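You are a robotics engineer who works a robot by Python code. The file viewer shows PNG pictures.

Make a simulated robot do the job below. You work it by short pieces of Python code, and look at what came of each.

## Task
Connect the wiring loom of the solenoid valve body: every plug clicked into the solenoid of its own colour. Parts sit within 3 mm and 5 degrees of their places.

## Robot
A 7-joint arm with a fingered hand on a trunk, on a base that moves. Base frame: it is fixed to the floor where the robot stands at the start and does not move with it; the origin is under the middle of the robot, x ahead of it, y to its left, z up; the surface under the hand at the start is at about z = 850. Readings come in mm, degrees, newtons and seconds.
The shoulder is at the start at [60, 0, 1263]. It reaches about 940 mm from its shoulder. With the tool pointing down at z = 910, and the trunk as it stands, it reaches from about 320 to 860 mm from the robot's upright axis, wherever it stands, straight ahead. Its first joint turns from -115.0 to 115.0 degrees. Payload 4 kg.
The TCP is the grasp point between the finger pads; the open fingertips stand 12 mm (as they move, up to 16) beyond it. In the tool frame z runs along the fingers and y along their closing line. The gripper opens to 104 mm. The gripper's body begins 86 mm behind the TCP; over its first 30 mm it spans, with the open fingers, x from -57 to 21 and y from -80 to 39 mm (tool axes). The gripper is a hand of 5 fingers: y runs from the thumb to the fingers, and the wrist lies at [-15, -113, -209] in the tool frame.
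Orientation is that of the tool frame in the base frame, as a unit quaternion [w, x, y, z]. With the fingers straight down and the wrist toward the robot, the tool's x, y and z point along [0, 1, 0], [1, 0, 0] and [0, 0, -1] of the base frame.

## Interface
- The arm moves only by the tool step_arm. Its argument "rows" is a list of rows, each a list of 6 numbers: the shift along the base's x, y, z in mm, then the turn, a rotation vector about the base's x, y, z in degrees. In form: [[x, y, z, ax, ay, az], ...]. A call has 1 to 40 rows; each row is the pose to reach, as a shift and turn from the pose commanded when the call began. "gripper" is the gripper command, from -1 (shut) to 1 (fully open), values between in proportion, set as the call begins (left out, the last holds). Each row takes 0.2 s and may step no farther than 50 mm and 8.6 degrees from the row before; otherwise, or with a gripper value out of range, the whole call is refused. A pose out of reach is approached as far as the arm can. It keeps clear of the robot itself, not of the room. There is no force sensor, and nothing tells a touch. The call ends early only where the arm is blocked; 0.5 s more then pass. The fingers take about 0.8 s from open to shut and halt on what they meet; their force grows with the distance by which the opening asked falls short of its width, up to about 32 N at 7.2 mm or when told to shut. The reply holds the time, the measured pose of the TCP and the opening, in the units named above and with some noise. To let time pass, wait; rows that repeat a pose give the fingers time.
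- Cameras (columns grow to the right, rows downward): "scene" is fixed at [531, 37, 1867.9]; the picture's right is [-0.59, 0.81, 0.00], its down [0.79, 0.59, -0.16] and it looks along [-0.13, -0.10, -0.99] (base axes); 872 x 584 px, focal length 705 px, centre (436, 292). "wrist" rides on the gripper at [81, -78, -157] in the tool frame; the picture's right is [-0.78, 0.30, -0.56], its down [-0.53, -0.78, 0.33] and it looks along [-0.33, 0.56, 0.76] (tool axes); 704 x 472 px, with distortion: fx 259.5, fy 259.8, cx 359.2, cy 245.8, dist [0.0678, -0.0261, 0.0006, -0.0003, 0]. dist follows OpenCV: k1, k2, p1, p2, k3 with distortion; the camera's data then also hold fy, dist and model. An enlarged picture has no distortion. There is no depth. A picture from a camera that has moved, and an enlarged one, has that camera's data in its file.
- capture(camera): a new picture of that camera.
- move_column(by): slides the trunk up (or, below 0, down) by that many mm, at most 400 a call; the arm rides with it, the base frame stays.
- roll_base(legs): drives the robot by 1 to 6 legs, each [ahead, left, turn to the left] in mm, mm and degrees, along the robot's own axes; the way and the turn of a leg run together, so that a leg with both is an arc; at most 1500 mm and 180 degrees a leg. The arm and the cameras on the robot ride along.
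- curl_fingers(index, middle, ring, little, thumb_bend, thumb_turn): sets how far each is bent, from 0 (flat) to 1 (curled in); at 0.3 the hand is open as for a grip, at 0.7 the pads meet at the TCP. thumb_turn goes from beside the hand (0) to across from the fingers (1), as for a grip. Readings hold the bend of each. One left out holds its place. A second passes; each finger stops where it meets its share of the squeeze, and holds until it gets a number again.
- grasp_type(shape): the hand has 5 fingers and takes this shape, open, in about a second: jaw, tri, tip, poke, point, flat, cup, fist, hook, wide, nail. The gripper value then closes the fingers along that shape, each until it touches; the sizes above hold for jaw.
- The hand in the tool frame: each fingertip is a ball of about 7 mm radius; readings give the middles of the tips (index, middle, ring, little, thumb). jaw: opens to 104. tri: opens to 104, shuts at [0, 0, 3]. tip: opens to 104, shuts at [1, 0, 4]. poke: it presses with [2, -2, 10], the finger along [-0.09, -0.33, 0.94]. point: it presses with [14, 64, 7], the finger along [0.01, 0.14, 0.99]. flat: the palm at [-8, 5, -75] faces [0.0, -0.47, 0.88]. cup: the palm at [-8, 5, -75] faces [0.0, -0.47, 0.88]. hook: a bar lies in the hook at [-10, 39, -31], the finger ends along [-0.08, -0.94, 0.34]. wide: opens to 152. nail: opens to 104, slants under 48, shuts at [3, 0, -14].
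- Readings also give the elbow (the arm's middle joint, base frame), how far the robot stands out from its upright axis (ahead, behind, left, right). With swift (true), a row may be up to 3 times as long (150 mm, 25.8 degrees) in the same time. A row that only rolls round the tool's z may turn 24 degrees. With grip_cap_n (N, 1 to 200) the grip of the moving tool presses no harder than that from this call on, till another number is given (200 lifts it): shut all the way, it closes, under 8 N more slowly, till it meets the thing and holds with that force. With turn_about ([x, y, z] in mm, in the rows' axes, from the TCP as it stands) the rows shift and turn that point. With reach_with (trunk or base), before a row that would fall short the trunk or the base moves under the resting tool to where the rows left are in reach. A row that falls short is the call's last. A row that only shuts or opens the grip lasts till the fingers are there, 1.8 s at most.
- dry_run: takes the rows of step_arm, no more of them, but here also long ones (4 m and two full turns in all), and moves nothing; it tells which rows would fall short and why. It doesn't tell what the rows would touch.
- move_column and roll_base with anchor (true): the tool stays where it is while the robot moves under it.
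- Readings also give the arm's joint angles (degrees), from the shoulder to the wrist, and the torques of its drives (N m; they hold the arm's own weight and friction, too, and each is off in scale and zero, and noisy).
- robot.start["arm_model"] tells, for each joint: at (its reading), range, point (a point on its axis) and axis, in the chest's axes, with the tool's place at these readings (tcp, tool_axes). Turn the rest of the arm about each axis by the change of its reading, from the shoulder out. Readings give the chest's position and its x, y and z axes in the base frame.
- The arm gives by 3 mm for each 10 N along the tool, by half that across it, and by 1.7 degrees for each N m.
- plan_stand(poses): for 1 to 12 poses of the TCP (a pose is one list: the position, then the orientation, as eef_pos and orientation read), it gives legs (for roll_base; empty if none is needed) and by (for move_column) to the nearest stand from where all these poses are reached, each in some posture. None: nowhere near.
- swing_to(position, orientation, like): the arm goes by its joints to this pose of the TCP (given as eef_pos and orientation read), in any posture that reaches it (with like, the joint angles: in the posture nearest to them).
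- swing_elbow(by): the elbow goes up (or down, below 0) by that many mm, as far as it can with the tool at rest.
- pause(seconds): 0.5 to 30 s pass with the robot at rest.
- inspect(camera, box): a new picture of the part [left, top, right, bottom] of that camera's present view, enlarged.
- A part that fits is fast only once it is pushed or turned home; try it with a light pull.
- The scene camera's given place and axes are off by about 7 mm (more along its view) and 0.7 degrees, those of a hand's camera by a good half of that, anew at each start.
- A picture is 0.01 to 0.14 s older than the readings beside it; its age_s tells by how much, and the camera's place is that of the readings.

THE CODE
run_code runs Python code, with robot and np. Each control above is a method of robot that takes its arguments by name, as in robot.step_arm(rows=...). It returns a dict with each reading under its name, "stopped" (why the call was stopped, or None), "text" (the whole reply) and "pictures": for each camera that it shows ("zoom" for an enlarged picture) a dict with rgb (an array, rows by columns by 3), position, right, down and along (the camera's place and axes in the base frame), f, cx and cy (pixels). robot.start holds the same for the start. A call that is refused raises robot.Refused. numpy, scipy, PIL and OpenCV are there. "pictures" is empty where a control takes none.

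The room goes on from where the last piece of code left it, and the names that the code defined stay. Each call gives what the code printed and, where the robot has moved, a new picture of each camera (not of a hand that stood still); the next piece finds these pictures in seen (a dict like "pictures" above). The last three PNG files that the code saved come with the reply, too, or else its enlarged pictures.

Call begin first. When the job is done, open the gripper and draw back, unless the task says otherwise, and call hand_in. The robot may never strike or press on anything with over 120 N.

Request:
begin()

```text
The code runs in /workdir/runs/start0.
t: 0.0
eef_pos: [321.1, -324.6, 1115.6]
orientation: [0.0, 0.708, 0.707, 0.0]
grip_width: 103.5
shape: jaw
bend: [0.3, 0.3, 0.3, 0.3, 0.3, 0.97]
fingertips: [[6.3, 58.0, 3.4], [-11.3, 59.3, 3.9], [-28.0, 58.8, -0.4], [-42.3, 57.2, -18.4], [-0.6, -59.5, 2.0]]
joint angles: [98.7, 27.6, 38.5, 115.5, 34.2, 30.6, -94.0]
joint torques: [1.17, -10.73, 1.86, -4.41, 0.59, 0.06, -0.14]
elbow: [33.6, -158.9, 1571.8]
trunk travel left (down, up): [-843.0, 147.0]
robot x, y, heading: [1.2, 0.9, 0.2]
stands out: [397.0, 276.0, 276.0, 388.0]
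chest position: [0.9, -0.1, 1263.5]
chest axes: [[1.0, 0.0, -0.0003], [0.0, 1.0, 0.0006], [0.0003, -0.0006, 1.0]]
at 0 s; pictures: scene, wrist
```

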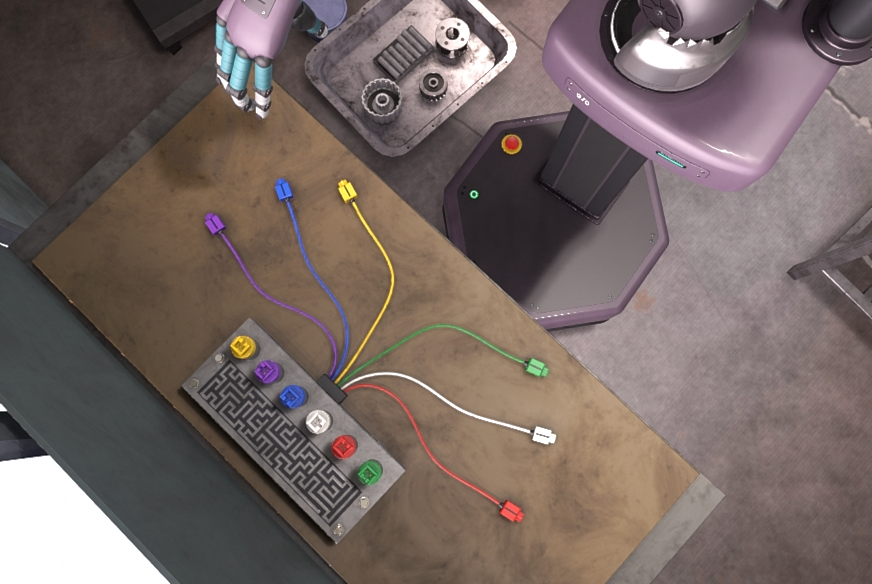

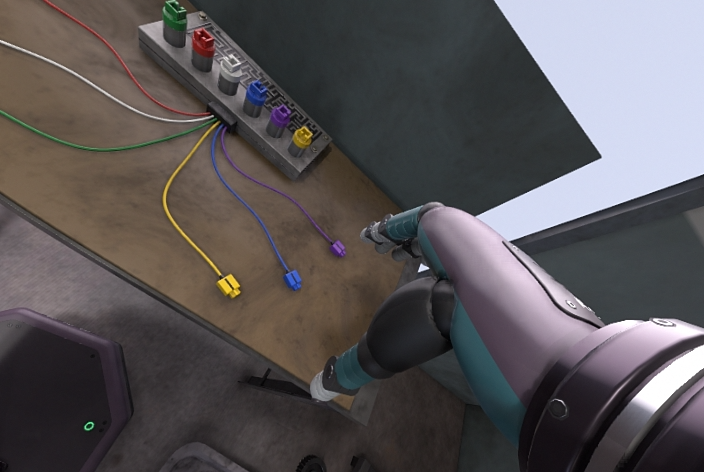

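```python
import cv2
from PIL import Image
print({k:v for k,v in robot.start.items() if k not in ('pictures','text')})
for k,p in robot.start['pictures'].items():
    print(k,{a:b for a,b in p.items() if a!='rgb'})
r=robot.inspect(camera='scene',box=[215,320,335,420]); 
r=robot.inspect(camera='scene',box=[285,395,405,495]); 
r=robot.inspect(camera='scene',box=[190,165,370,255]); 
print(r['pictures']['zoom']['rgb'].shape, {a:b for a,b in r['pictures']['zoom'].items() if a!='rgb'})
```

```text
{'stopped': None, 't': 0.0, 'eef_pos': [321.1, -324.6, 1115.6], 'orientation': [0.0, 0.708, 0.707, 0.0], 'grip_width': 103.5, 'shape': 'jaw', 'bend': [0.3, 0.3, 0.3, 0.3, 0.3, 0.97], 'fingertips': [[6.3, 58.0, 3.4], [-11.3, 59.3, 3.9], [-28.0, 58.8, -0.4], [-42.3, 57.2, -18.4], [-0.6, -59.5, 2.0]], 'joint angles': [98.7, 27.6, 38.5, 115.5, 34.2, 30.6, -94.0], 'joint torques': [1.17, -10.73, 1.86, -4.41, 0.59, 0.06, -0.14], 'elbow': [33.6, -158.9, 1571.8], 'trunk travel left (down, up)': [-843.0, 147.0], 'robot x, y, heading': [1.2, 0.9, 0.2], 'stands out': [397.0, 276.0, 276.0, 388.0], 'chest position': [0.9, -0.1, 1263.5], 'chest axes': [[1.0, 0.0, -0.0003], [0.0, 1.0, 0.0006], [0.0003, -0.0006, 1.0]], 'arm_model': {'at': [98.73, 27.61, 38.46, 115.46, 34.2, 30.57, -93.95], 'range': [[-112.0, 112.0], [-18.0, 155.0], [-147.0, 147.0], [2.0, 152.0], [-164.0, 164.0], [-115.0, 115.0], [-172.0, 172.0]], 'point': [[59.6, 0.7, -99.9], [59.6, 0.7, 0.1], [52.2, -47.3, 93.2], [34.9, -159.4, 310.4], [89.8, -216.3, 231.0], [206.5, -337.2, 62.5], [248.7, -337.2, 6.6]], 'axis': [[0.0003, -0.0006, -1.0], [0.9884, -0.1518, 0.0004], [-0.0707, -0.4576, 0.8863], [0.8575, 0.426, 0.2883], [0.4904, -0.5079, -0.7081], [0.7965, -0.0685, 0.6008], [0.6021, -0.0006, -0.7984]], 'slides': [False, False, False, False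, False, False, False], 'tcp': [320.1, -322.3, -146.7], 'tool_axes': [[0.0, 1.0, -0.0007], [1.0, 0.0, 0.0004], [0.0004, -0.0007, -1.0]]}}
scene {'position': array([ 531. ,   37. , 1867.9]), 'right': array([-0.5932,  0.805 ,  0.    ]), 'down': array([ 0.7944,  0.5854, -0.1617]), 'along': array([-0.1302, -0.0959, -0.9868]), 'f': 705.3, 'cx': 436.0, 'cy': 292.0, 'age_s': 0.031}
wrist {'position': array([ 245. , -243.2, 1271.9]), 'right': array([ 0.2994, -0.7748,  0.5568]), 'down': array([-0.7758, -0.5374, -0.3307]), 'along': array([ 0.5554, -0.333 , -0.762 ]), 'f': 259.5, 'cx': 359.2, 'cy': 245.8, 'fy': 259.8, 'dist': array([ 0.0678, -0.0261,  0.0006, -0.0003,  0.    ]), 'model': 'radial', 'age_s': 0.035}
(584, 872, 3) {'position': array([ 531. ,   37. , 1867.9]), 'right': array([-0.5932,  0.805 ,  0.    ]), 'down': array([ 0.7944,  0.5854, -0.1617]), 'along': array([-0.1302, -0.0959, -0.9868]), 'f': 3416.7, 'cx': 1191.7, 'cy': 689.2, 'age_s': 0.031}
at 0 s; pictures: 002_zoom.png, 003_zoom.png, 004_zoom.png
```

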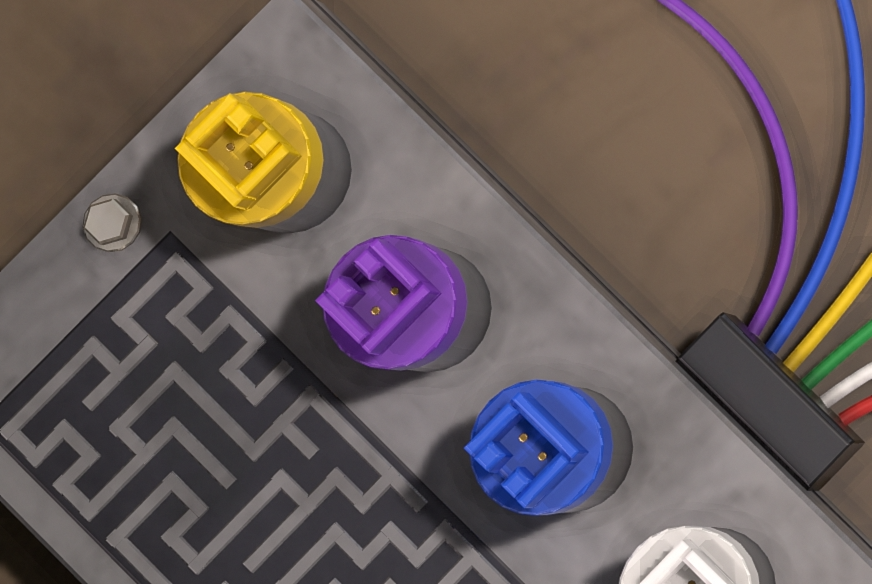

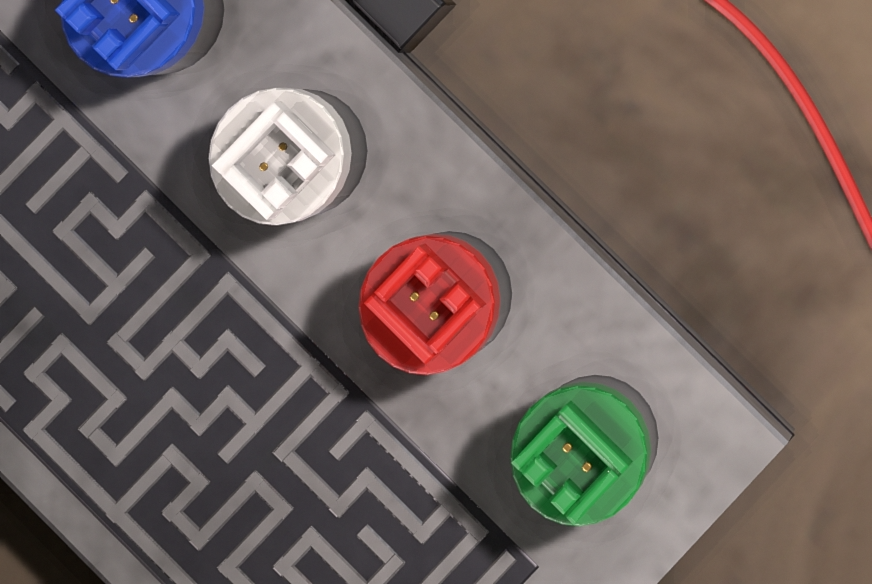

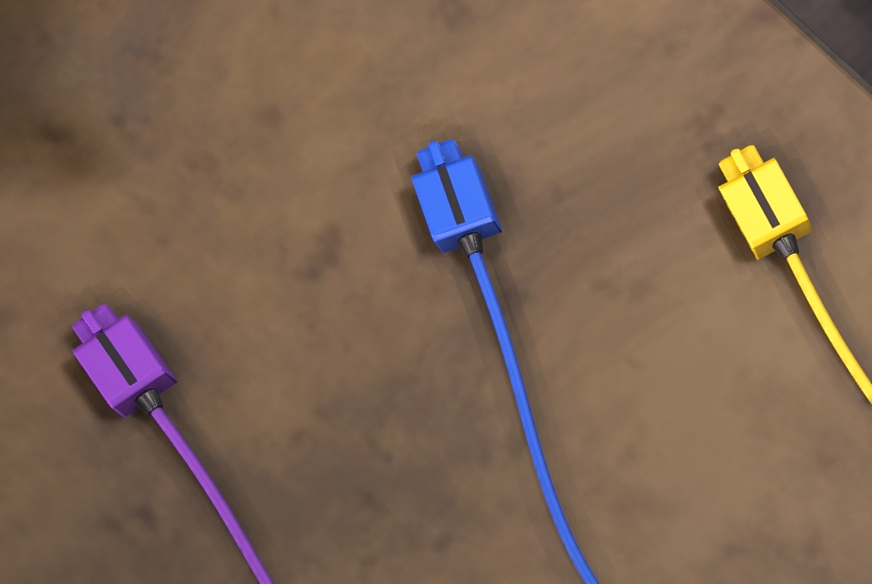

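```python
r=robot.inspect(camera='scene',box=[480,345,600,535]); 
r=robot.inspect(camera='wrist',box=[140,0,340,180]); 
r=robot.inspect(camera='wrist',box=[200,220,360,320]); 
```

```text
at 0 s; pictures: 005_zoom.png, 006_zoom.png, 007_zoom.png
```

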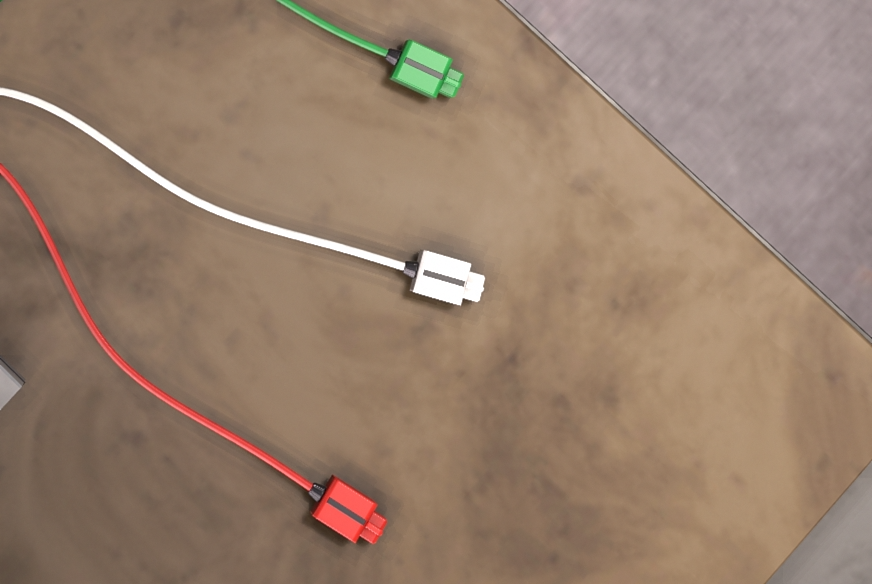

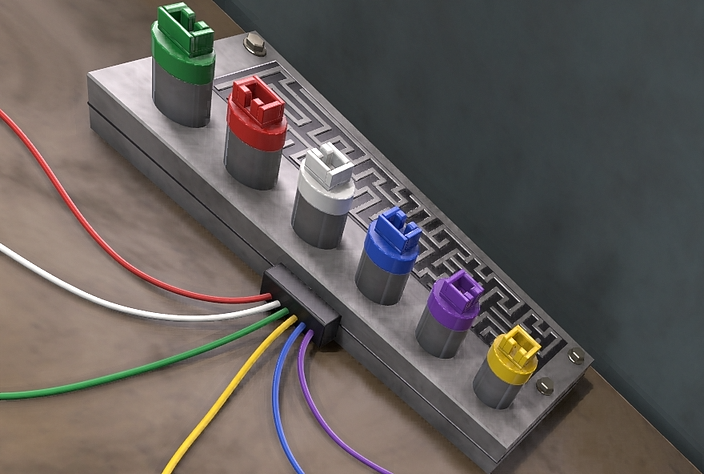

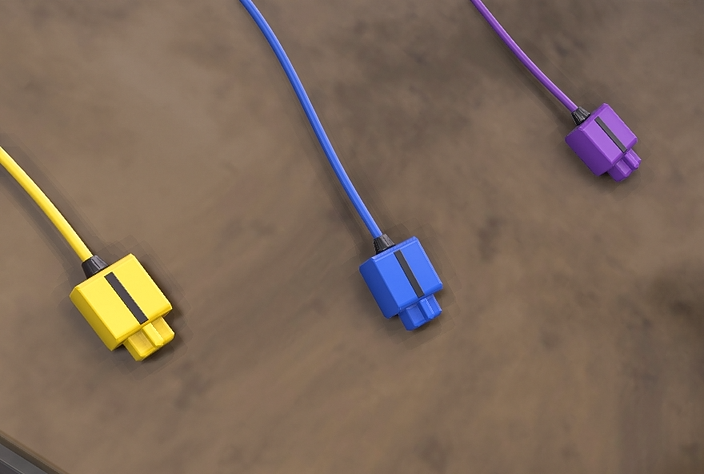

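```python
from scipy.spatial.transform import Rotation as Rot
np.set_printoptions(precision=2,suppress=True,linewidth=150)
def camR(p): 
    M=np.array([p['right'],p['down'],p['along']]).T
    u,s,vt=np.linalg.svd(M); return u@vt
def ray(p,uv):
    if 'dist' in p and p['dist'] is not None and np.any(p['dist']):
        K=np.array([[p['f'],0,p['cx']],[0,p.get('fy',p['f']),p['cy']],[0,0,1]])
        n=cv2.undistortPoints(np.array([[uv]],float),K,np.array(p['dist']))[0,0]
    else:
        n=np.array([(uv[0]-p['cx'])/p['f'],(uv[1]-p['cy'])/p.get('fy',p['f'])])
    d=camR(p)@np.array([n[0],n[1],1.]); return np.array(p['position'],float),d/np.linalg.norm(d)
def proj(p,X):
    X=np.atleast_2d(X).astype(float)
    c=(X-p['position'])@camR(p)
    K=np.array([[p['f'],0,p['cx']],[0,p.get('fy',p['f']),p['cy']],[0,0,1]])
    d=np.array(p['dist']) if 'dist' in p else np.zeros(5)
    return cv2.projectPoints(c.reshape(-1,1,3),np.zeros(3),np.zeros(3),K,d)[0][:,0]
def onz(p,uv,z):
    o,d=ray(p,uv); return o+d*(z-o[2])/d[2]
def tri(rays):
    A=np.zeros((3,3));b=np.zeros(3)
    for o,d in rays:
        P=np.eye(3)-np.outer(d,d);A+=P;b+=P@o
    X=np.linalg.solve(A,b)
    return X,[np.linalg.norm(np.cross(X-o,d)) for o,d in rays]
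S0=robot.start['pictures']['scene'];W0=robot.start['pictures']['wrist']
for n,a,b in [('Yp',(347,190),(229,285)),('Bp',(283,189),(293,279)),('Pp',(214,223),(338,247)),
  ('Ys',(240,346),(304,134)),('Ps',(265,371),(282,113)),('Bs',(290,397),(258,91)),('Ws',(316,422),(232,64)),('Rs',(343,447),(204,37)),('Gs',(368,474),(174,7)),('bolt',(219,358),(315,149))]:
    print(n,tri([ray(S0,a),ray(W0,b)]))
for n,a in [('Gp',(537,367)),('Wp',(543,435)),('Rp',(511,511)),('root',(338,384)),('t1',(274,80)),('t2',(697,472)),('t3',(34,262)),('t4',(340,580))]: print(n,onz(S0,a,860))
print(robot.start['text'])
```

```text
Yp (array([ 354.1 , -255.06,  868.55]), [np.float64(0.6936250614605027), np.float64(0.6936250614605283)])
Bp (array([ 408.63, -331.94,  866.89]), [np.float64(1.047576397960691), np.float64(1.047576397960549)])
Pp (array([ 509.04, -380.53,  867.56]), [np.float64(1.2301219718983116), np.float64(1.2301219718980614)])
Ys (array([ 619.61, -218.02,  936.15]), [np.float64(1.2576178552934267), np.float64(1.2576178552934387)])
Ps (array([ 625.95, -171.63,  935.22]), [np.float64(0.7171545276830842), np.float64(0.7171545276830221)])
Bs (array([ 633.33, -124.78,  932.22]), [np.float64(0.6279842436990002), np.float64(0.6279842436989703)])
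Ws (array([638.06, -77.03, 936.54]), [np.float64(0.5348867874857528), np.float64(0.5348867874858761)])
Rs (array([642.53, -29.76, 937.86]), [np.float64(0.032128747057570066), np.float64(0.03212874705741266)])
Gs (array([649.44,  17.6 , 939.88]), [np.float64(1.0923260583869447), np.float64(1.0923260583871286)])
bolt (array([ 654.55, -244.86,  891.76]), [np.float64(0.4918900548475124), np.float64(0.49189005484748843)])
Gp [399.83 118.93 860.  ]
Wp [472.56 180.24 860.  ]
Rp [582.9  203.65 860.  ]
root [586.86 -94.41 860.  ]
t1 [ 280.99 -453.71  860.  ]
t2 [386.92 381.49 860.  ]
t3 [ 710.1  -559.18  860.  ]
t4 [794.21  69.12 860.  ]
t: 0.0
eef_pos: [321.1, -324.6, 1115.6]
orientation: [0.0, 0.708, 0.707, 0.0]
grip_width: 103.5
shape: jaw
bend: [0.3, 0.3, 0.3, 0.3, 0.3, 0.97]
fingertips: [[6.3, 58.0, 3.4], [-11.3, 59.3, 3.9], [-28.0, 58.8, -0.4], [-42.3, 57.2, -18.4], [-0.6, -59.5, 2.0]]
joint angles: [98.7, 27.6, 38.5, 115.5, 34.2, 30.6, -94.0]
joint torques: [1.17, -10.73, 1.86, -4.41, 0.59, 0.06, -0.14]
elbow: [33.6, -158.9, 1571.8]
trunk travel left (down, up): [-843.0, 147.0]
robot x, y, heading: [1.2, 0.9, 0.2]
stands out: [397.0, 276.0, 276.0, 388.0]
chest position: [0.9, -0.1, 1263.5]
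chest axes: [[1.0, 0.0, -0.0003], [0.0, 1.0, 0.0006], [0.0003, -0.0006, 1.0]]
at 0 s; pictures: none, as the robot has not moved
```

```python
u=np.array([649.44-619.61,17.6+218.02,0]);u/=np.linalg.norm(u);v=np.array([u[1],-u[0],0]);print(u,v)
C=np.array([635,-100,937.])
for vv in (130,150,170):
    for p,uv in ((W0,(601,157)),(W0,(493,0)),(W0,(470,215)),(S0,(0,405)),(S0,(180,584)),(S0,(0,245)),(S0,(330,565))):
        o,d=ray(p,uv);t=(vv-(o-C)@v)/(d@v);X=o+t*d;print(vv,uv,X,(X-C)@u)
imgs=[]
for sh in ('tip','tri','nail'):
    r=robot.grasp_type(shape=sh);print(sh,r['bend'],r['fingertips'],r['grip_width'])
    r=robot.step_arm(rows=[[0]*6]*3,gripper=-0.6);print(sh,r['bend'],r['fingertips'],r['grip_width'],list(r['pictures']))
    w=robot.capture(camera='wrist')['pictures']['wrist']['rgb']
    s=robot.inspect(camera='scene',box=[170,0,370,134])['pictures']['zoom']['rgb']
    Image.fromarray(np.hstack([w,cv2.resize(s,(704,472))])).save(f'sh_{sh}.png')
```

```text
[0.13 0.99 0.  ] [ 0.99 -0.13  0.  ]
130 (601, 157) [ 702.28 -603.62 1206.81] -491.18543272302617
130 (493, 0) [ 737.8  -323.03 1207.04] -208.35252998160837
130 (470, 215) [ 703.1  -597.09  982.52] -484.60072992065017
130 (0, 405) [ 745.99 -258.34 1269.41] -143.14697108057427
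130 (180, 584) [ 772.61  -48.05 1252.94] 68.82024399603792
130 (0, 245) [ 706.73 -568.49  933.62] -455.7746187622914
130 (330, 565) [784.55  46.22 869.34] 163.8490049362134
150 (601, 157) [ 720.61 -618.07 1204.2 ] -503.2167058589705
150 (493, 0) [ 757.56 -326.23 1204.43] -209.046127649875
150 (470, 215) [ 721.47 -611.28  970.92] -496.3680478282571
150 (0, 405) [ 763.16 -281.93 1221.61] -164.39434861920006
150 (180, 584) [ 791.91  -54.85 1203.82] 64.50426614116958
150 (0, 245) [ 720.76 -616.86  859.  ] -501.9938942105958
150 (330, 565) [804.8   46.96 789.57] 167.12368176041326
170 (601, 157) [ 738.94 -632.52 1201.59] -515.2479789949148
170 (493, 0) [ 777.31 -329.43 1201.83] -209.73972531814164
170 (470, 215) [ 739.83 -625.46  959.32] -508.1353657358639
170 (0, 405) [ 780.34 -305.52 1173.8 ] -185.6417261578258
170 (180, 584) [ 811.21  -61.64 1154.7 ] 60.188288286301216
170 (0, 245) [ 734.8  -665.22  784.37] -548.2131696589003
170 (330, 565) [825.06  47.7  709.81] 170.39835858461313
tip [0.31, 0.9, 0.92, 0.92, 0.3, 0.97] [[0.5, 58.4, 3.5], [-9.1, -2.9, -42.6], [-24.4, -7.9, -49.7], [-35.6, -9.3, -54.9], [-0.6, -59.5, 2.0]] 103.3
tip [0.62, 0.93, 0.95, 0.96, 0.62, 1.0] [[-0.8, 17.3, 3.6], [-9.1, -4.4, -46.8], [-25.1, -7.3, -55.1], [-35.0, -9.0, -62.4], [0.6, -17.9, 2.7]] 20.6 []
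tri [0.32, 0.33, 0.95, 0.96, 0.34, 0.98] [[7.4, 56.9, 4.0], [-9.0, 55.3, 3.8], [-25.1, -7.3, -55.1], [-35.0, -9.0, -62.4], [0.0, -57.5, 1.2]] 94.2
tri [0.62, 0.62, 0.95, 0.96, 0.63, 1.0] [[8.9, 16.6, 3.8], [-9.0, 17.3, 3.8], [-25.1, -7.3, -55.1], [-36.4, -7.9, -61.2], [0.0, -18.7, 2.8]] 18.0 []
nail [0.31, 0.91, 0.95, 0.96, 0.35, 0.98] [[0.0, 58.3, 2.0], [-9.1, -3.0, -44.4], [-25.1, -7.3, -55.1], [-36.4, -7.9, -61.2], [0.4, -57.9, 2.0]] 92.0
nail [0.72, 0.93, 0.95, 0.96, 0.5, 1.0] [[2.8, 18.3, -13.9], [-9.1, -3.6, -47.0], [-25.1, -7.3, -55.1], [-36.4, -7.8, -61.9], [2.0, -19.2, -14.9]] 21.9 []
at 11 s; pictures: scene, wrist, sh_tip.png, sh_tri.png, sh_nail.png
```

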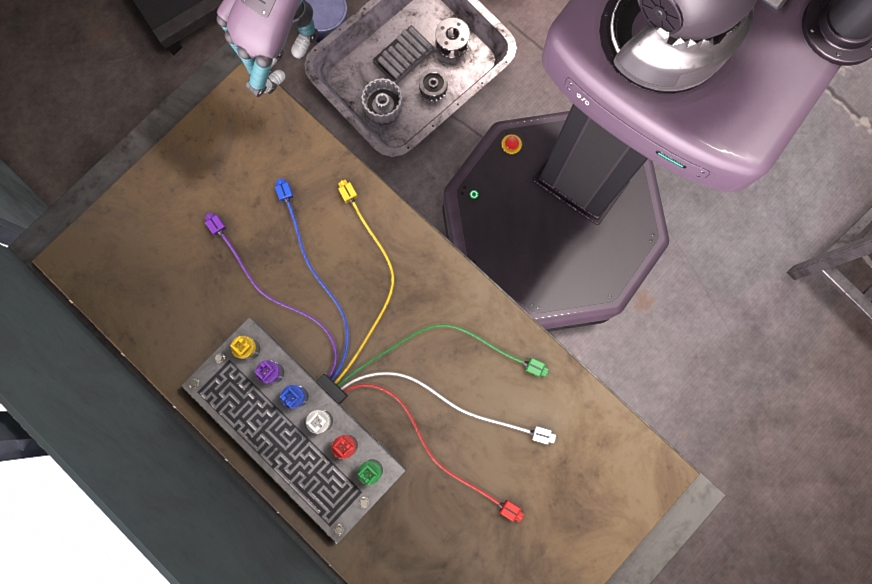

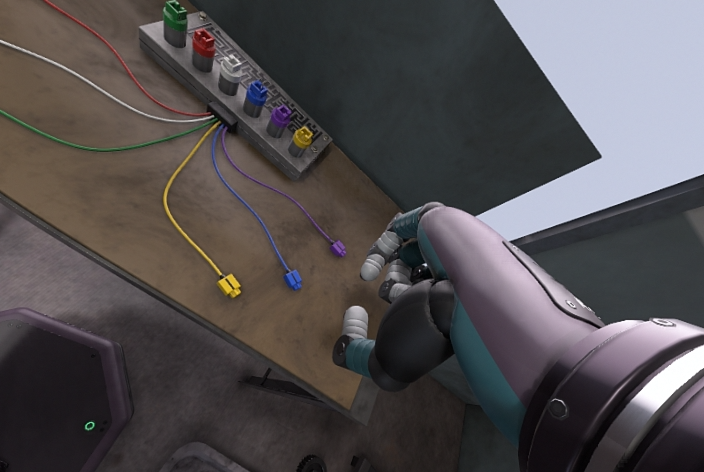

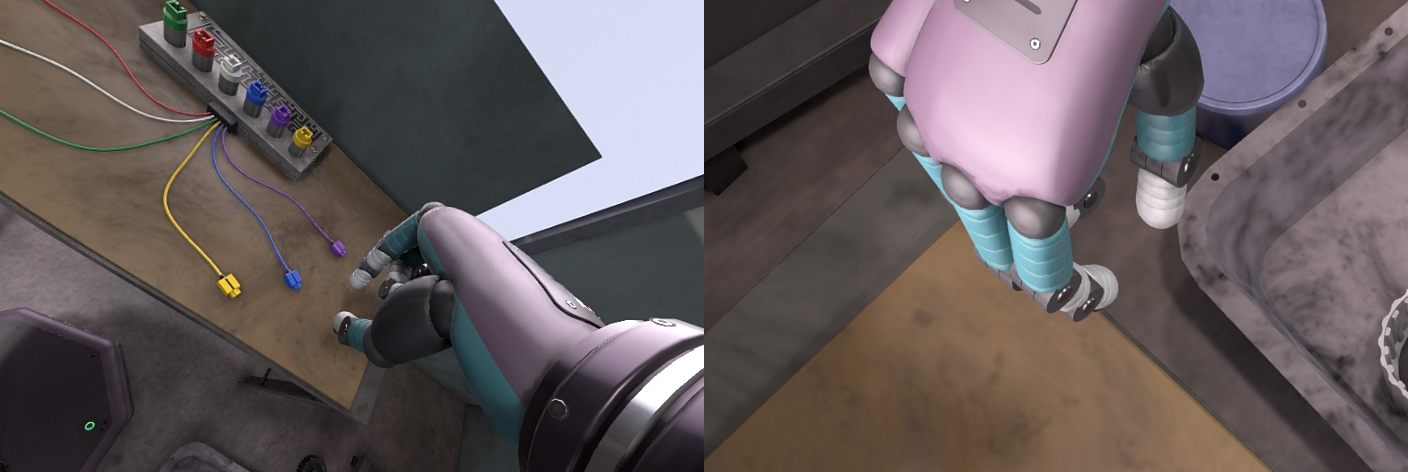

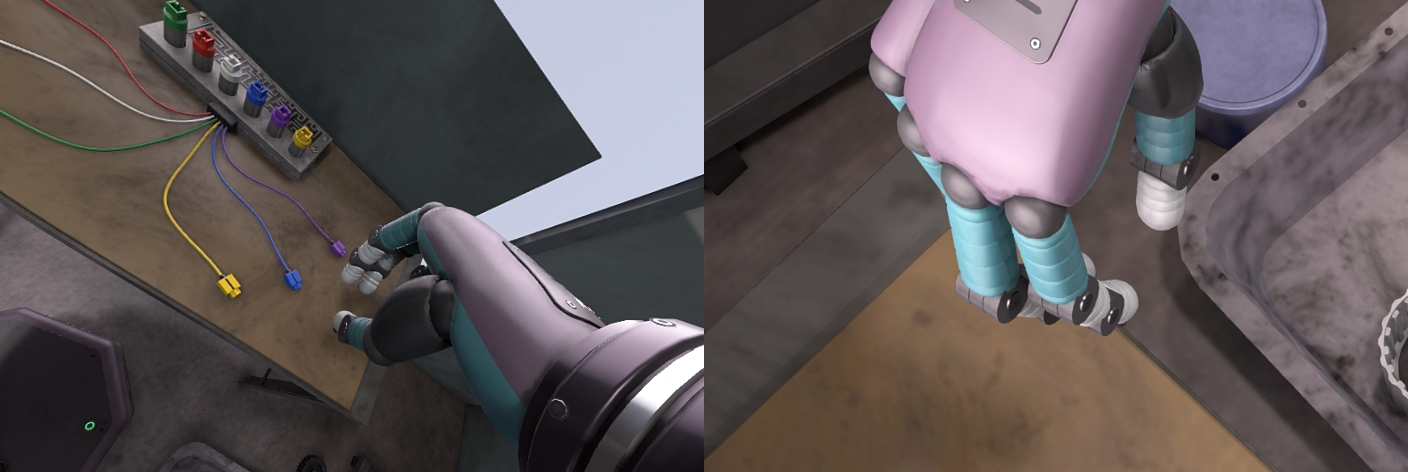

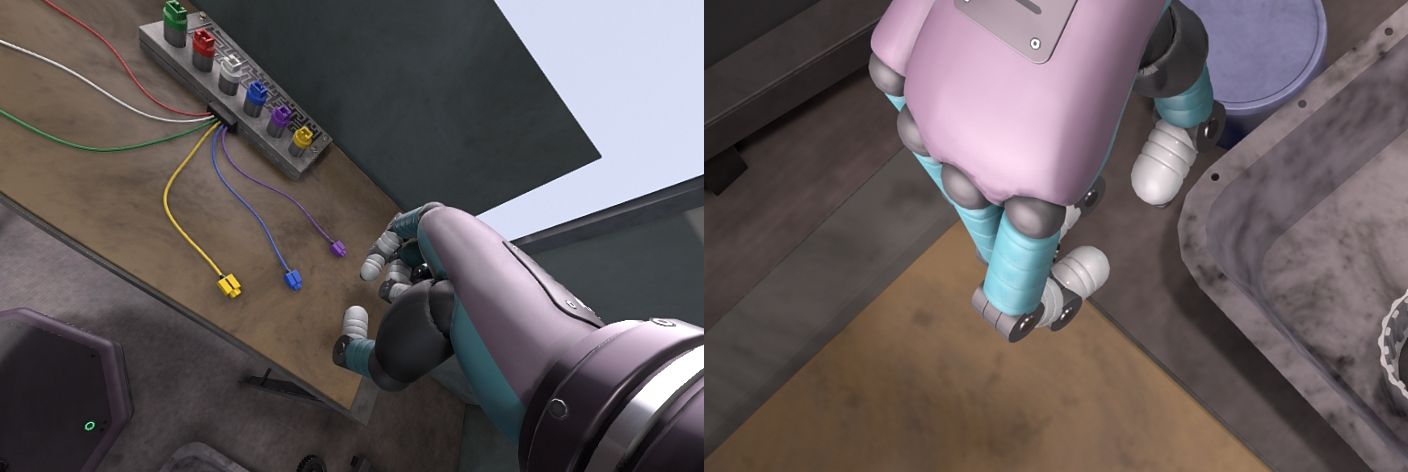

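```python
def q2R(q): return Rot.from_quat([q[1],q[2],q[3],q[0]]).as_matrix()
def R2q(R):
    q=Rot.from_matrix(R).as_quat(); return [float(q[3]),float(q[0]),float(q[1]),float(q[2])]
def rv(x): return Rot.from_rotvec(np.radians(x)).as_matrix()
def lg(R): return np.degrees(Rot.from_matrix(R).as_rotvec())
def unit(x): x=np.array(x,float); return x/np.linalg.norm(x)
Z=np.array([0,0,1.])
r=robot.grasp_type(shape='tip')
r=robot.step_arm(rows=[[0]*6]*3,gripper=-0.3)
print(r['text'])
for i in range(4):
    r=robot.capture(camera='wrist');print({k:v for k,v in r.items() if k not in('pictures','text')}, r['pictures']['wrist']['position'],r['pictures']['wrist']['along'].tolist())
for i in range(5):
    r=robot.pause(seconds=0.5);print(r['eef_pos'],r['orientation'],r['joint angles'],r['joint torques'],r['fingertips'][0],r['fingertips'][4])
print(robot.dry_run(rows=[[200,150,-50,0,0,0]])['text'])
```

```text
t: 14.4
eef_pos: [320.6, -324.3, 1115.8]
orientation: [-0.001, 0.708, 0.707, 0.001]
grip_width: 36.8
shape: tip
bend: [0.55, 0.93, 0.95, 0.96, 0.55, 1.0]
fingertips: [[0.2, 25.9, 3.9], [-9.1, -3.6, -47.0], [-25.1, -7.3, -55.1], [-35.0, -8.7, -61.4], [0.4, -25.8, 2.7]]
joint angles: [98.8, 27.5, 38.5, 115.5, 34.2, 30.7, -94.0]
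joint torques: [0.91, -10.94, 2.25, -3.62, 0.6, 0.05, -0.07]
elbow: [36.7, -161.6, 1572.1]
joints allow a turn about the tool's z of: [40.0, -170.0]
trunk travel left (down, up): [-843.0, 147.0]
robot x, y, heading: [1.2, 0.9, 0.2]
stands out: [370.0, 276.0, 276.0, 387.0]
chest position: [0.9, -0.1, 1263.5]
chest axes: [[1.0, 0.0, -0.0003], [0.0, 1.0, 0.0006], [0.0003, -0.0006, 1.0]]
{'stopped': None, 'taken': ''} [ 244.5 -243.1 1272.2] [0.5552, -0.3325, -0.7624]
{'stopped': None, 'taken': ''} [ 244.5 -243.1 1272.2] [0.5552, -0.3325, -0.7624]
{'stopped': None, 'taken': ''} [ 244.5 -243.1 1272.2] [0.5552, -0.3325, -0.7624]
{'stopped': None, 'taken': ''} [ 244.5 -243.1 1272.2] [0.5552, -0.3325, -0.7624]
[320.6, -324.3, 1115.8] [-0.001, 0.708, 0.707, 0.001] [98.8, 27.5, 38.5, 115.5, 34.2, 30.7, -94.0] [0.98, -10.72, 2.18, -4.0, 0.56, 0.05, -0.04] [0.2, 25.9, 3.9] [0.4, -25.8, 2.7]
[320.6, -324.3, 1115.8] [-0.001, 0.708, 0.707, 0.001] [98.8, 27.5, 38.5, 115.5, 34.2, 30.7, -94.0] [0.96, -10.87, 2.01, -3.95, 0.6, 0.02, 0.01] [0.2, 25.9, 3.9] [0.4, -25.8, 2.7]
[320.6, -324.3, 1115.8] [-0.001, 0.708, 0.707, 0.001] [98.8, 27.5, 38.5, 115.5, 34.2, 30.7, -94.0] [0.95, -10.59, 2.54, -3.86, 0.63, 0.07, -0.05] [0.2, 25.9, 3.9] [0.4, -25.8, 2.7]
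[320.6, -324.3, 1115.8] [-0.001, 0.708, 0.707, 0.001] [98.8, 27.5, 38.5, 115.5, 34.2, 30.7, -94.0] [0.54, -10.91, 1.83, -4.34, 0.6, 0.05, -0.03] [0.2, 25.9, 3.9] [0.4, -25.8, 2.7]
[320.6, -324.3, 1115.8] [-0.001, 0.708, 0.707, 0.001] [98.8, 27.5, 38.5, 115.5, 34.2, 30.7, -94.0] [0.74, -10.78, 2.04, -4.03, 0.56, 0.05, -0.04] [0.2, 25.9, 3.9] [0.4, -25.8, 2.7]
every row is in reach
fingertips at the last pose, as now bent (base frame): [[546.0, -173.0, 1062.0], [516.0, -182.0, 1113.0], [513.0, -198.0, 1121.0], [512.0, -209.0, 1128.0], [494.0, -173.0, 1063.0]]
at 17 s; pictures: scene, wrist
```

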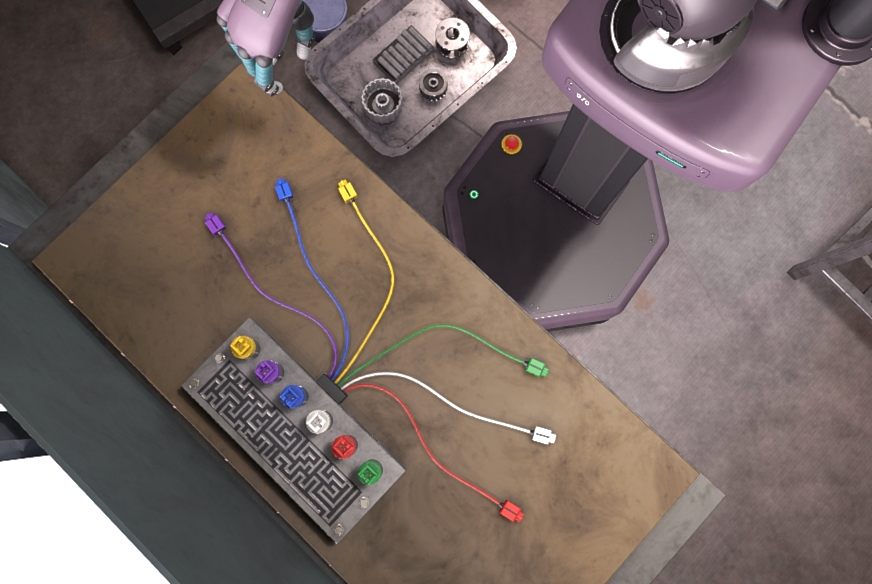

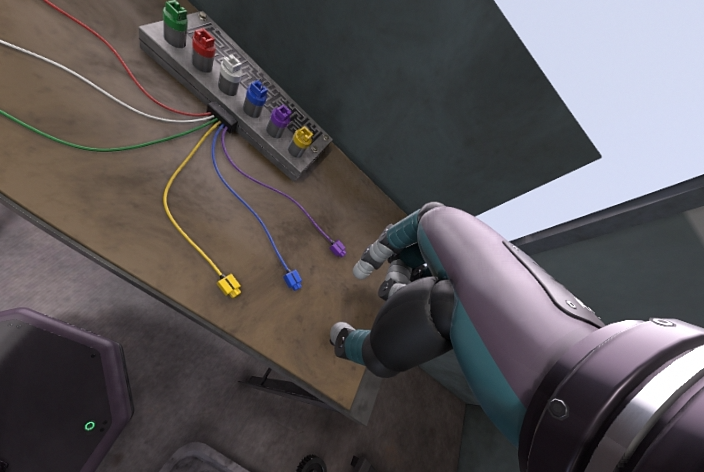

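```python
from scipy.optimize import least_squares
AM=robot.start['arm_model']
q0=np.array(AM['at']);AP=np.array(AM['point']);AA=np.array([unit(a) for a in AM['axis']]);RNG=np.array(AM['range'])
T0p=np.array(AM['tcp']);T0R=np.array(AM['tool_axes']).T
def fk(q,chest=None,full=False):
    cp,cR=chest if chest is not None else CH()
    R=np.eye(3);t=np.zeros(3);pts=[];axs=[]
    for i in range(7):
        pts.append(R@AP[i]+t);axs.append(R@AA[i])
        Ri=rv(AA[i]*(q[i]-q0[i]))
        t=t+R@(AP[i]-Ri@AP[i]);R=R@Ri
    p=cp+cR@(R@T0p+t);Rt=cR@R@T0R
    if full: return p,Rt,np.array([cp+cR@x for x in pts]),np.array([cR@x for x in axs])
    return p,Rt
L=r
def CH(): return np.array(L['chest position']),np.array(L['chest axes']).T
def meas(): return np.array(L['eef_pos']),q2R(L['orientation'])
R0=np.array([[0,1,0],[1,0,0],[0,0,-1.]]).T
CMD=[np.array([320.9,-324.4,1115.7]),R0.copy()]
def status():
    p,R=meas()
    print('t',L['t'],'pos',p,'err',p-CMD[0],lg(R@CMD[1].T),'grip',L['grip_width'],'q',L['joint angles'],'stop',L['stopped'])
def path(p,R,step=25,ang=5,frm=None):
    p0,R0_=frm if frm is not None else CMD
    d=np.array(p)-p0;w=lg(R@R0_.T)
    n=int(max(1,np.ceil(np.linalg.norm(d)/step),np.ceil(np.linalg.norm(w)/ang)))
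    return [(p0+d*i/n,rv(w*i/n)@R0_) for i in range(1,n+1)]
def run(poses,hold=1,**kw):
    global L
    poses=list(poses)+[poses[-1]]*hold
    for i in range(0,len(poses),30):
        ch=poses[i:i+30]
        rows=[[float(x) for x in np.r_[p-CMD[0],lg(R@CMD[1].T)]] for p,R in ch]
        L=robot.step_arm(rows=rows,**kw)
        if L['stopped']:
            print('STOPPED',L['stopped']);print(L['text'][:600]);CMD[0],CMD[1]=meas();return False
        CMD[0],CMD[1]=np.array(ch[-1][0],float),ch[-1][1].copy()
    return True
def move(p=None,R=None,step=25,ang=5,hold=1,**kw):
    p=CMD[0] if p is None else np.array(p,float);R=CMD[1] if R is None else R
    return run(path(p,R,step,ang),hold,**kw)
def dry(poses):
    rows=[[float(x) for x in np.r_[p-CMD[0],lg(R@CMD[1].T)]] for p,R in poses]
    return robot.dry_run(rows=rows)['text']
print(fk(L['joint angles']))
print(fk(L['joint angles'],full=True)[2])
print(dry([(np.array([600,-160,1030.]),R0)]))
move([600,-160,1030],R0);status()
```

```text
(array([ 320.66, -321.92, 1117.  ]), array([[-0.,  1., -0.],
       [ 1.,  0., -0.],
       [-0., -0., -1.]]))
[[  60.47    0.66 1163.58]
 [  60.5     0.6  1263.58]
 [  53.1   -47.27 1356.75]
 [  35.79 -159.07 1574.1 ]
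 [  90.62 -216.05 1494.72]
 [ 207.18 -337.12 1326.24]
 [ 249.35 -337.02 1270.32]]
every row is in reach
fingertips at the last pose, as now bent (base frame): [[626.0, -159.0, 1026.0], [596.0, -168.0, 1077.0], [593.0, -184.0, 1085.0], [592.0, -195.0, 1092.0], [574.0, -159.0, 1027.0]]
t 21.0 pos [ 600.8 -158.8 1030.4] err [0.8 1.2 0.4] [ 0.08  0.08 -0.08] grip 36.1 q [35.4, 45.3, 17.6, 97.9, 36.3, 5.5, -61.7] stop None
at 21 s; pictures: scene, wrist
```

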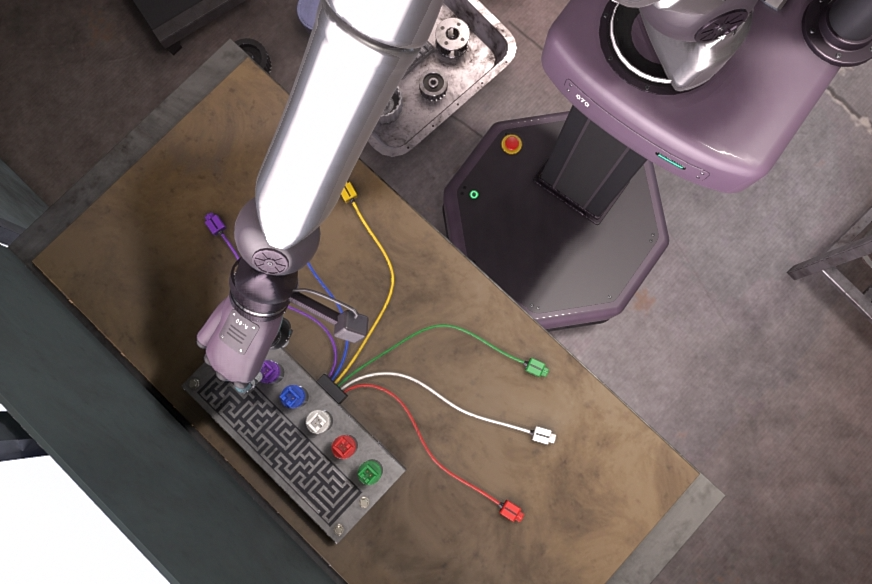

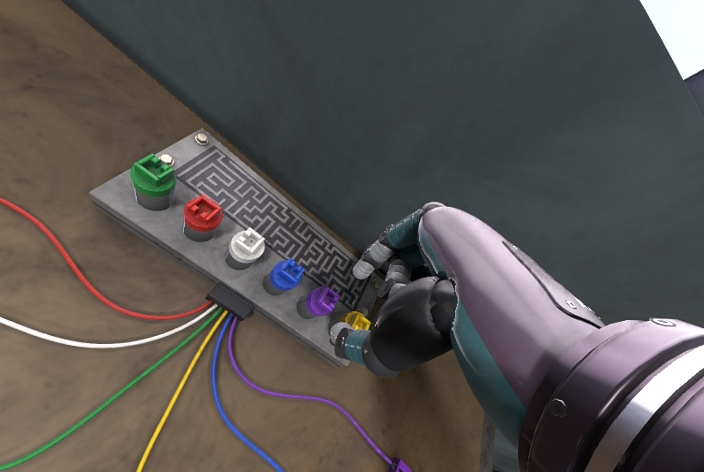

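```python
import pickle
SK={'Y':np.array([619.6,-218,937.]),'P':np.array([625.9,-171.6,937]),'B':np.array([632,-124.8,937]),'W':np.array([638,-77,937.]),'R':np.array([643.5,-29.8,937]),'G':np.array([649.4,17.6,937])}
CAMP=np.array([81,-78,-157.]);CAMR=camR(dict(right=[-0.78,0.30,-0.56],down=[-0.53,-0.78,0.33],along=[-0.33,0.56,0.76]))
def wristcam():
    p,R=meas();return dict(position=p+R@CAMP,right=R@CAMR[:,0],down=R@CAMR[:,1],along=R@CAMR[:,2],f=259.5,cx=359.2,cy=245.8)
def zoom(cam,X,mag=6):
    c=wristcam() if cam=='wrist' else S0
    W,H=(704,472) if cam=='wrist' else (872,584)
    uv=proj(c,X)[0];w,h=W/mag,H/mag
    l=int(round(np.clip(uv[0]-w/2,0,W-w-1)));t=int(round(np.clip(uv[1]-h/2,0,H-h-1)))
    z=robot.inspect(camera=cam,box=[l,t,l+int(round(w)),t+int(round(h))])['pictures']['zoom']
    z=dict(z);z['cam']=cam;z['tcp']=meas();z['t']=L['t'];return z
def save(name,*ims,cols=2):
    ims=[i['rgb'] if isinstance(i,dict) else i for i in ims]
    h=max(i.shape[0] for i in ims);w=max(i.shape[1] for i in ims)
    cols=min(cols,len(ims));rows=(len(ims)+cols-1)//cols
    out=np.zeros((h*rows,w*cols,3),np.uint8)
    for n,i in enumerate(ims): out[(n//cols)*h:(n//cols)*h+i.shape[0],(n%cols)*w:(n%cols)*w+i.shape[1]]=i
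    Image.fromarray(out).save(name+'.png')
zs=[zoom('wrist',SK[k]) for k in 'GRWB']
for z in zs: print({a:b for a,b in z.items() if a not in('rgb',)})
save('a',*zs)
```

```text
{'position': array([ 523.2,  -78.5, 1187. ]), 'right': array([ 0.3 , -0.78,  0.56]), 'down': array([-0.78, -0.54, -0.33]), 'along': array([ 0.55, -0.33, -0.76]), 'f': 1588.2, 'cx': 1526.2, 'cy': 678.9, 'age_s': 0.026, 'cam': 'wrist', 'tcp': (array([ 600.8, -158.8, 1030.4]), array([[ 0.,  1., -0.],
       [ 1., -0.,  0.],
       [ 0., -0., -1.]])), 't': 21.0}
{'position': array([ 523.2,  -78.5, 1187. ]), 'right': array([ 0.3 , -0.78,  0.56]), 'down': array([-0.78, -0.54, -0.33]), 'along': array([ 0.55, -0.33, -0.76]), 'f': 1577.5, 'cx': 1244.2, 'cy': 466.5, 'age_s': 0.026, 'cam': 'wrist', 'tcp': (array([ 600.8, -158.8, 1030.4]), array([[ 0.,  1., -0.],
       [ 1., -0.,  0.],
       [ 0., -0., -1.]])), 't': 21.0}
{'position': array([ 523.2,  -78.5, 1187. ]), 'right': array([ 0.3 , -0.78,  0.56]), 'down': array([-0.78, -0.54, -0.33]), 'along': array([ 0.55, -0.33, -0.76]), 'f': 1563.4, 'cx': 988.9, 'cy': 274.5, 'age_s': 0.026, 'cam': 'wrist', 'tcp': (array([ 600.8, -158.8, 1030.4]), array([[ 0.,  1., -0.],
       [ 1., -0.,  0.],
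       [ 0., -0., -1.]])), 't': 21.0}
{'position': array([ 523.2,  -78.5, 1187. ]), 'right': array([ 0.3 , -0.78,  0.56]), 'down': array([-0.78, -0.54, -0.33]), 'along': array([ 0.55, -0.33, -0.76]), 'f': 1563.4, 'cx': 760.1, 'cy': 100.8, 'age_s': 0.026, 'cam': 'wrist', 'tcp': (array([ 600.8, -158.8, 1030.4]), array([[ 0.,  1., -0.],
       [ 1., -0.,  0.],
       [ 0., -0., -1.]])), 't': 21.0}
at 21 s; pictures: a.png
```

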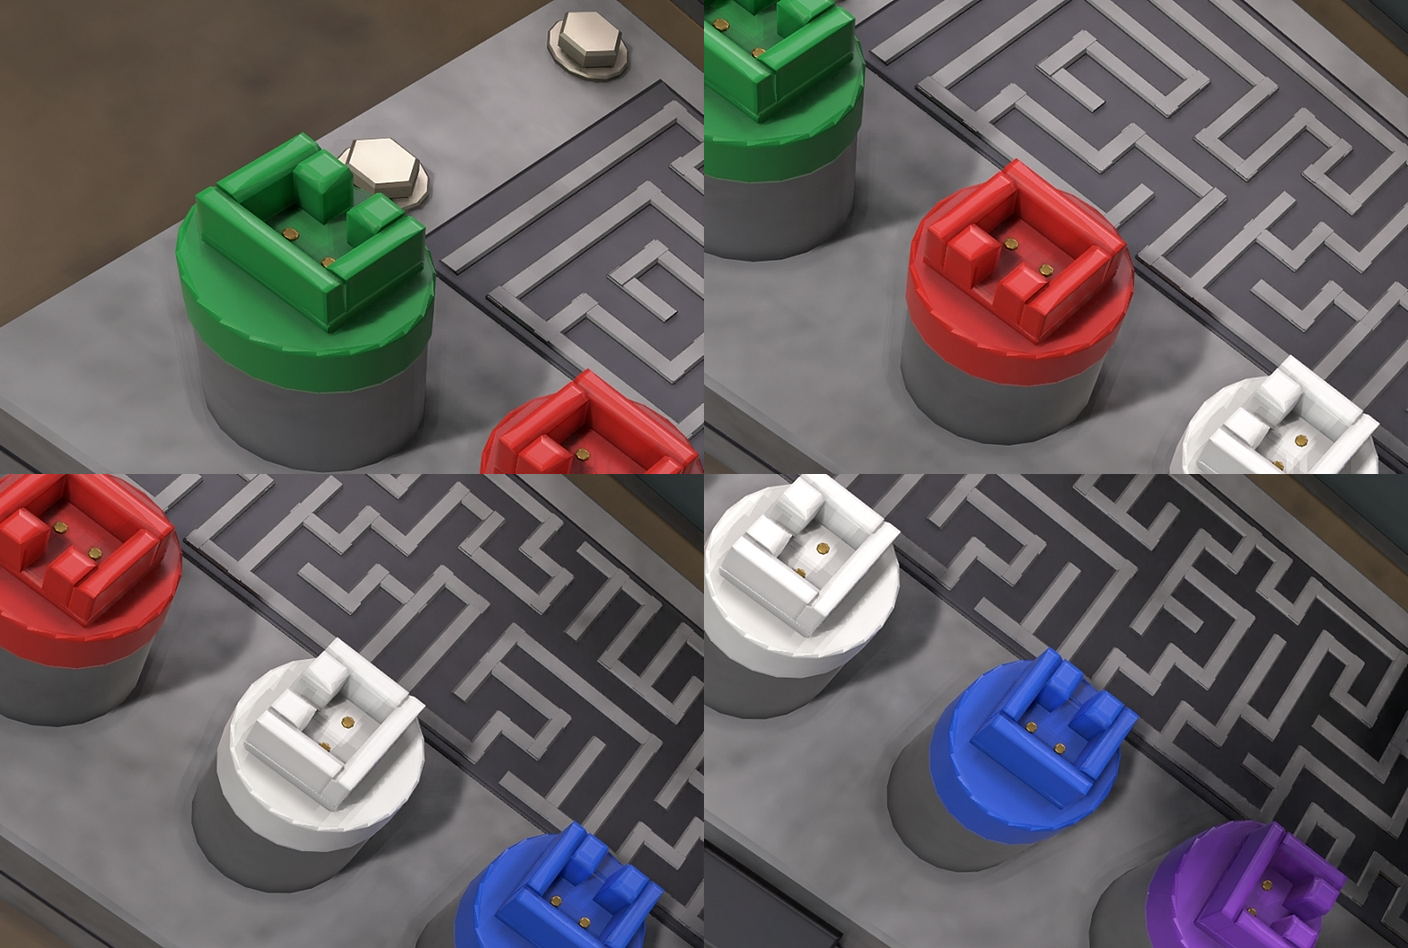

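```python
HS=[((0,20,3),8),((0,-20,3),8),((3,40,-20),12),((0,-42,-20),12),((8,30,-65),15),((-45,25,-65),15),((-10,20,-25),12),((-28,18,-30),12),((-42,15,-38),12),((-15,-10,-100),42),((0,-50,-75),22),((-15,-60,-140),42),((-15,-113,-209),50),((81,-78,-157),28),((90,-92,-175),28)]
HP=np.array([h[0] for h in HS],float);HR=np.array([h[1] for h in HS],float)
ZT=858.
def clear(p,R):
    X=p+HP@R.T
    dv=150-(X-C)@v;dz=X[:,2]-1205
    dp=np.where(dz>0,np.hypot(np.maximum(dv,0),dz),dv)-HR
    return round(dp.min(),1),round((X[:,2]-HR-ZT)[2:].min(),1)
SURV=[]
def survey():
    c=wristcam()
    for k in SK:
        uv=proj(c,SK[k])[0]
        if 40<uv[0]<660 and 40<uv[1]<430:
            z=zoom('wrist',SK[k]);z['k']=k;z['view']=len(VIEWS);SURV.append(z)
    VIEWS.append((meas(),robot.capture(camera='wrist')['pictures']['wrist']))
VIEWS=[]
survey()
poses=[([620,-240,1000],R0),([640,-200,1010],rv([0,15,0])@R0@np.eye(3)),([660,-170,1010],rv([0,0,-35])@R0),([660,-110,1000],rv([0,0,-35])@R0),([680,-40,1010],rv([0,0,40])@R0),([690,-140,1010],rv([0,0,40])@R0),([660,-230,1010],rv([-20,0,0])@R0),([650,-130,1010],rv([-20,0,0])@R0)]
for p,R in poses:
    p=np.array(p,float);print(clear(p,R),p+R@CAMP,dry([(p,R)]).split('\n')[0])
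```

```text
(np.float64(96.0), np.float64(150.0)) [ 542. -159. 1157.] every row is in reach
(np.float64(71.2), np.float64(149.0)) [ 605.29 -119.   1181.84] every row is in reach
(np.float64(67.6), np.float64(160.0)) [ 642.57  -58.91 1167.  ] every row is in reach
(np.float64(75.2), np.float64(150.0)) [ 642.57    1.09 1157.  ] every row is in reach
(np.float64(47.9), np.float64(160.0)) [ 568.18  -28.09 1167.  ] every row is in reach
(np.float64(25.4), np.float64(160.0)) [ 578.18 -128.09 1167.  ] every row is in reach
(np.float64(58.4), np.float64(157.8)) [ 582.   -100.19 1129.83] every row is in reach
(np.float64(80.9), np.float64(157.8)) [ 572.     -0.19 1129.83] every row is in reach
at 21 s; pictures: scene, wrist, 044_zoom.png, 045_zoom.png, 046_zoom.png
```

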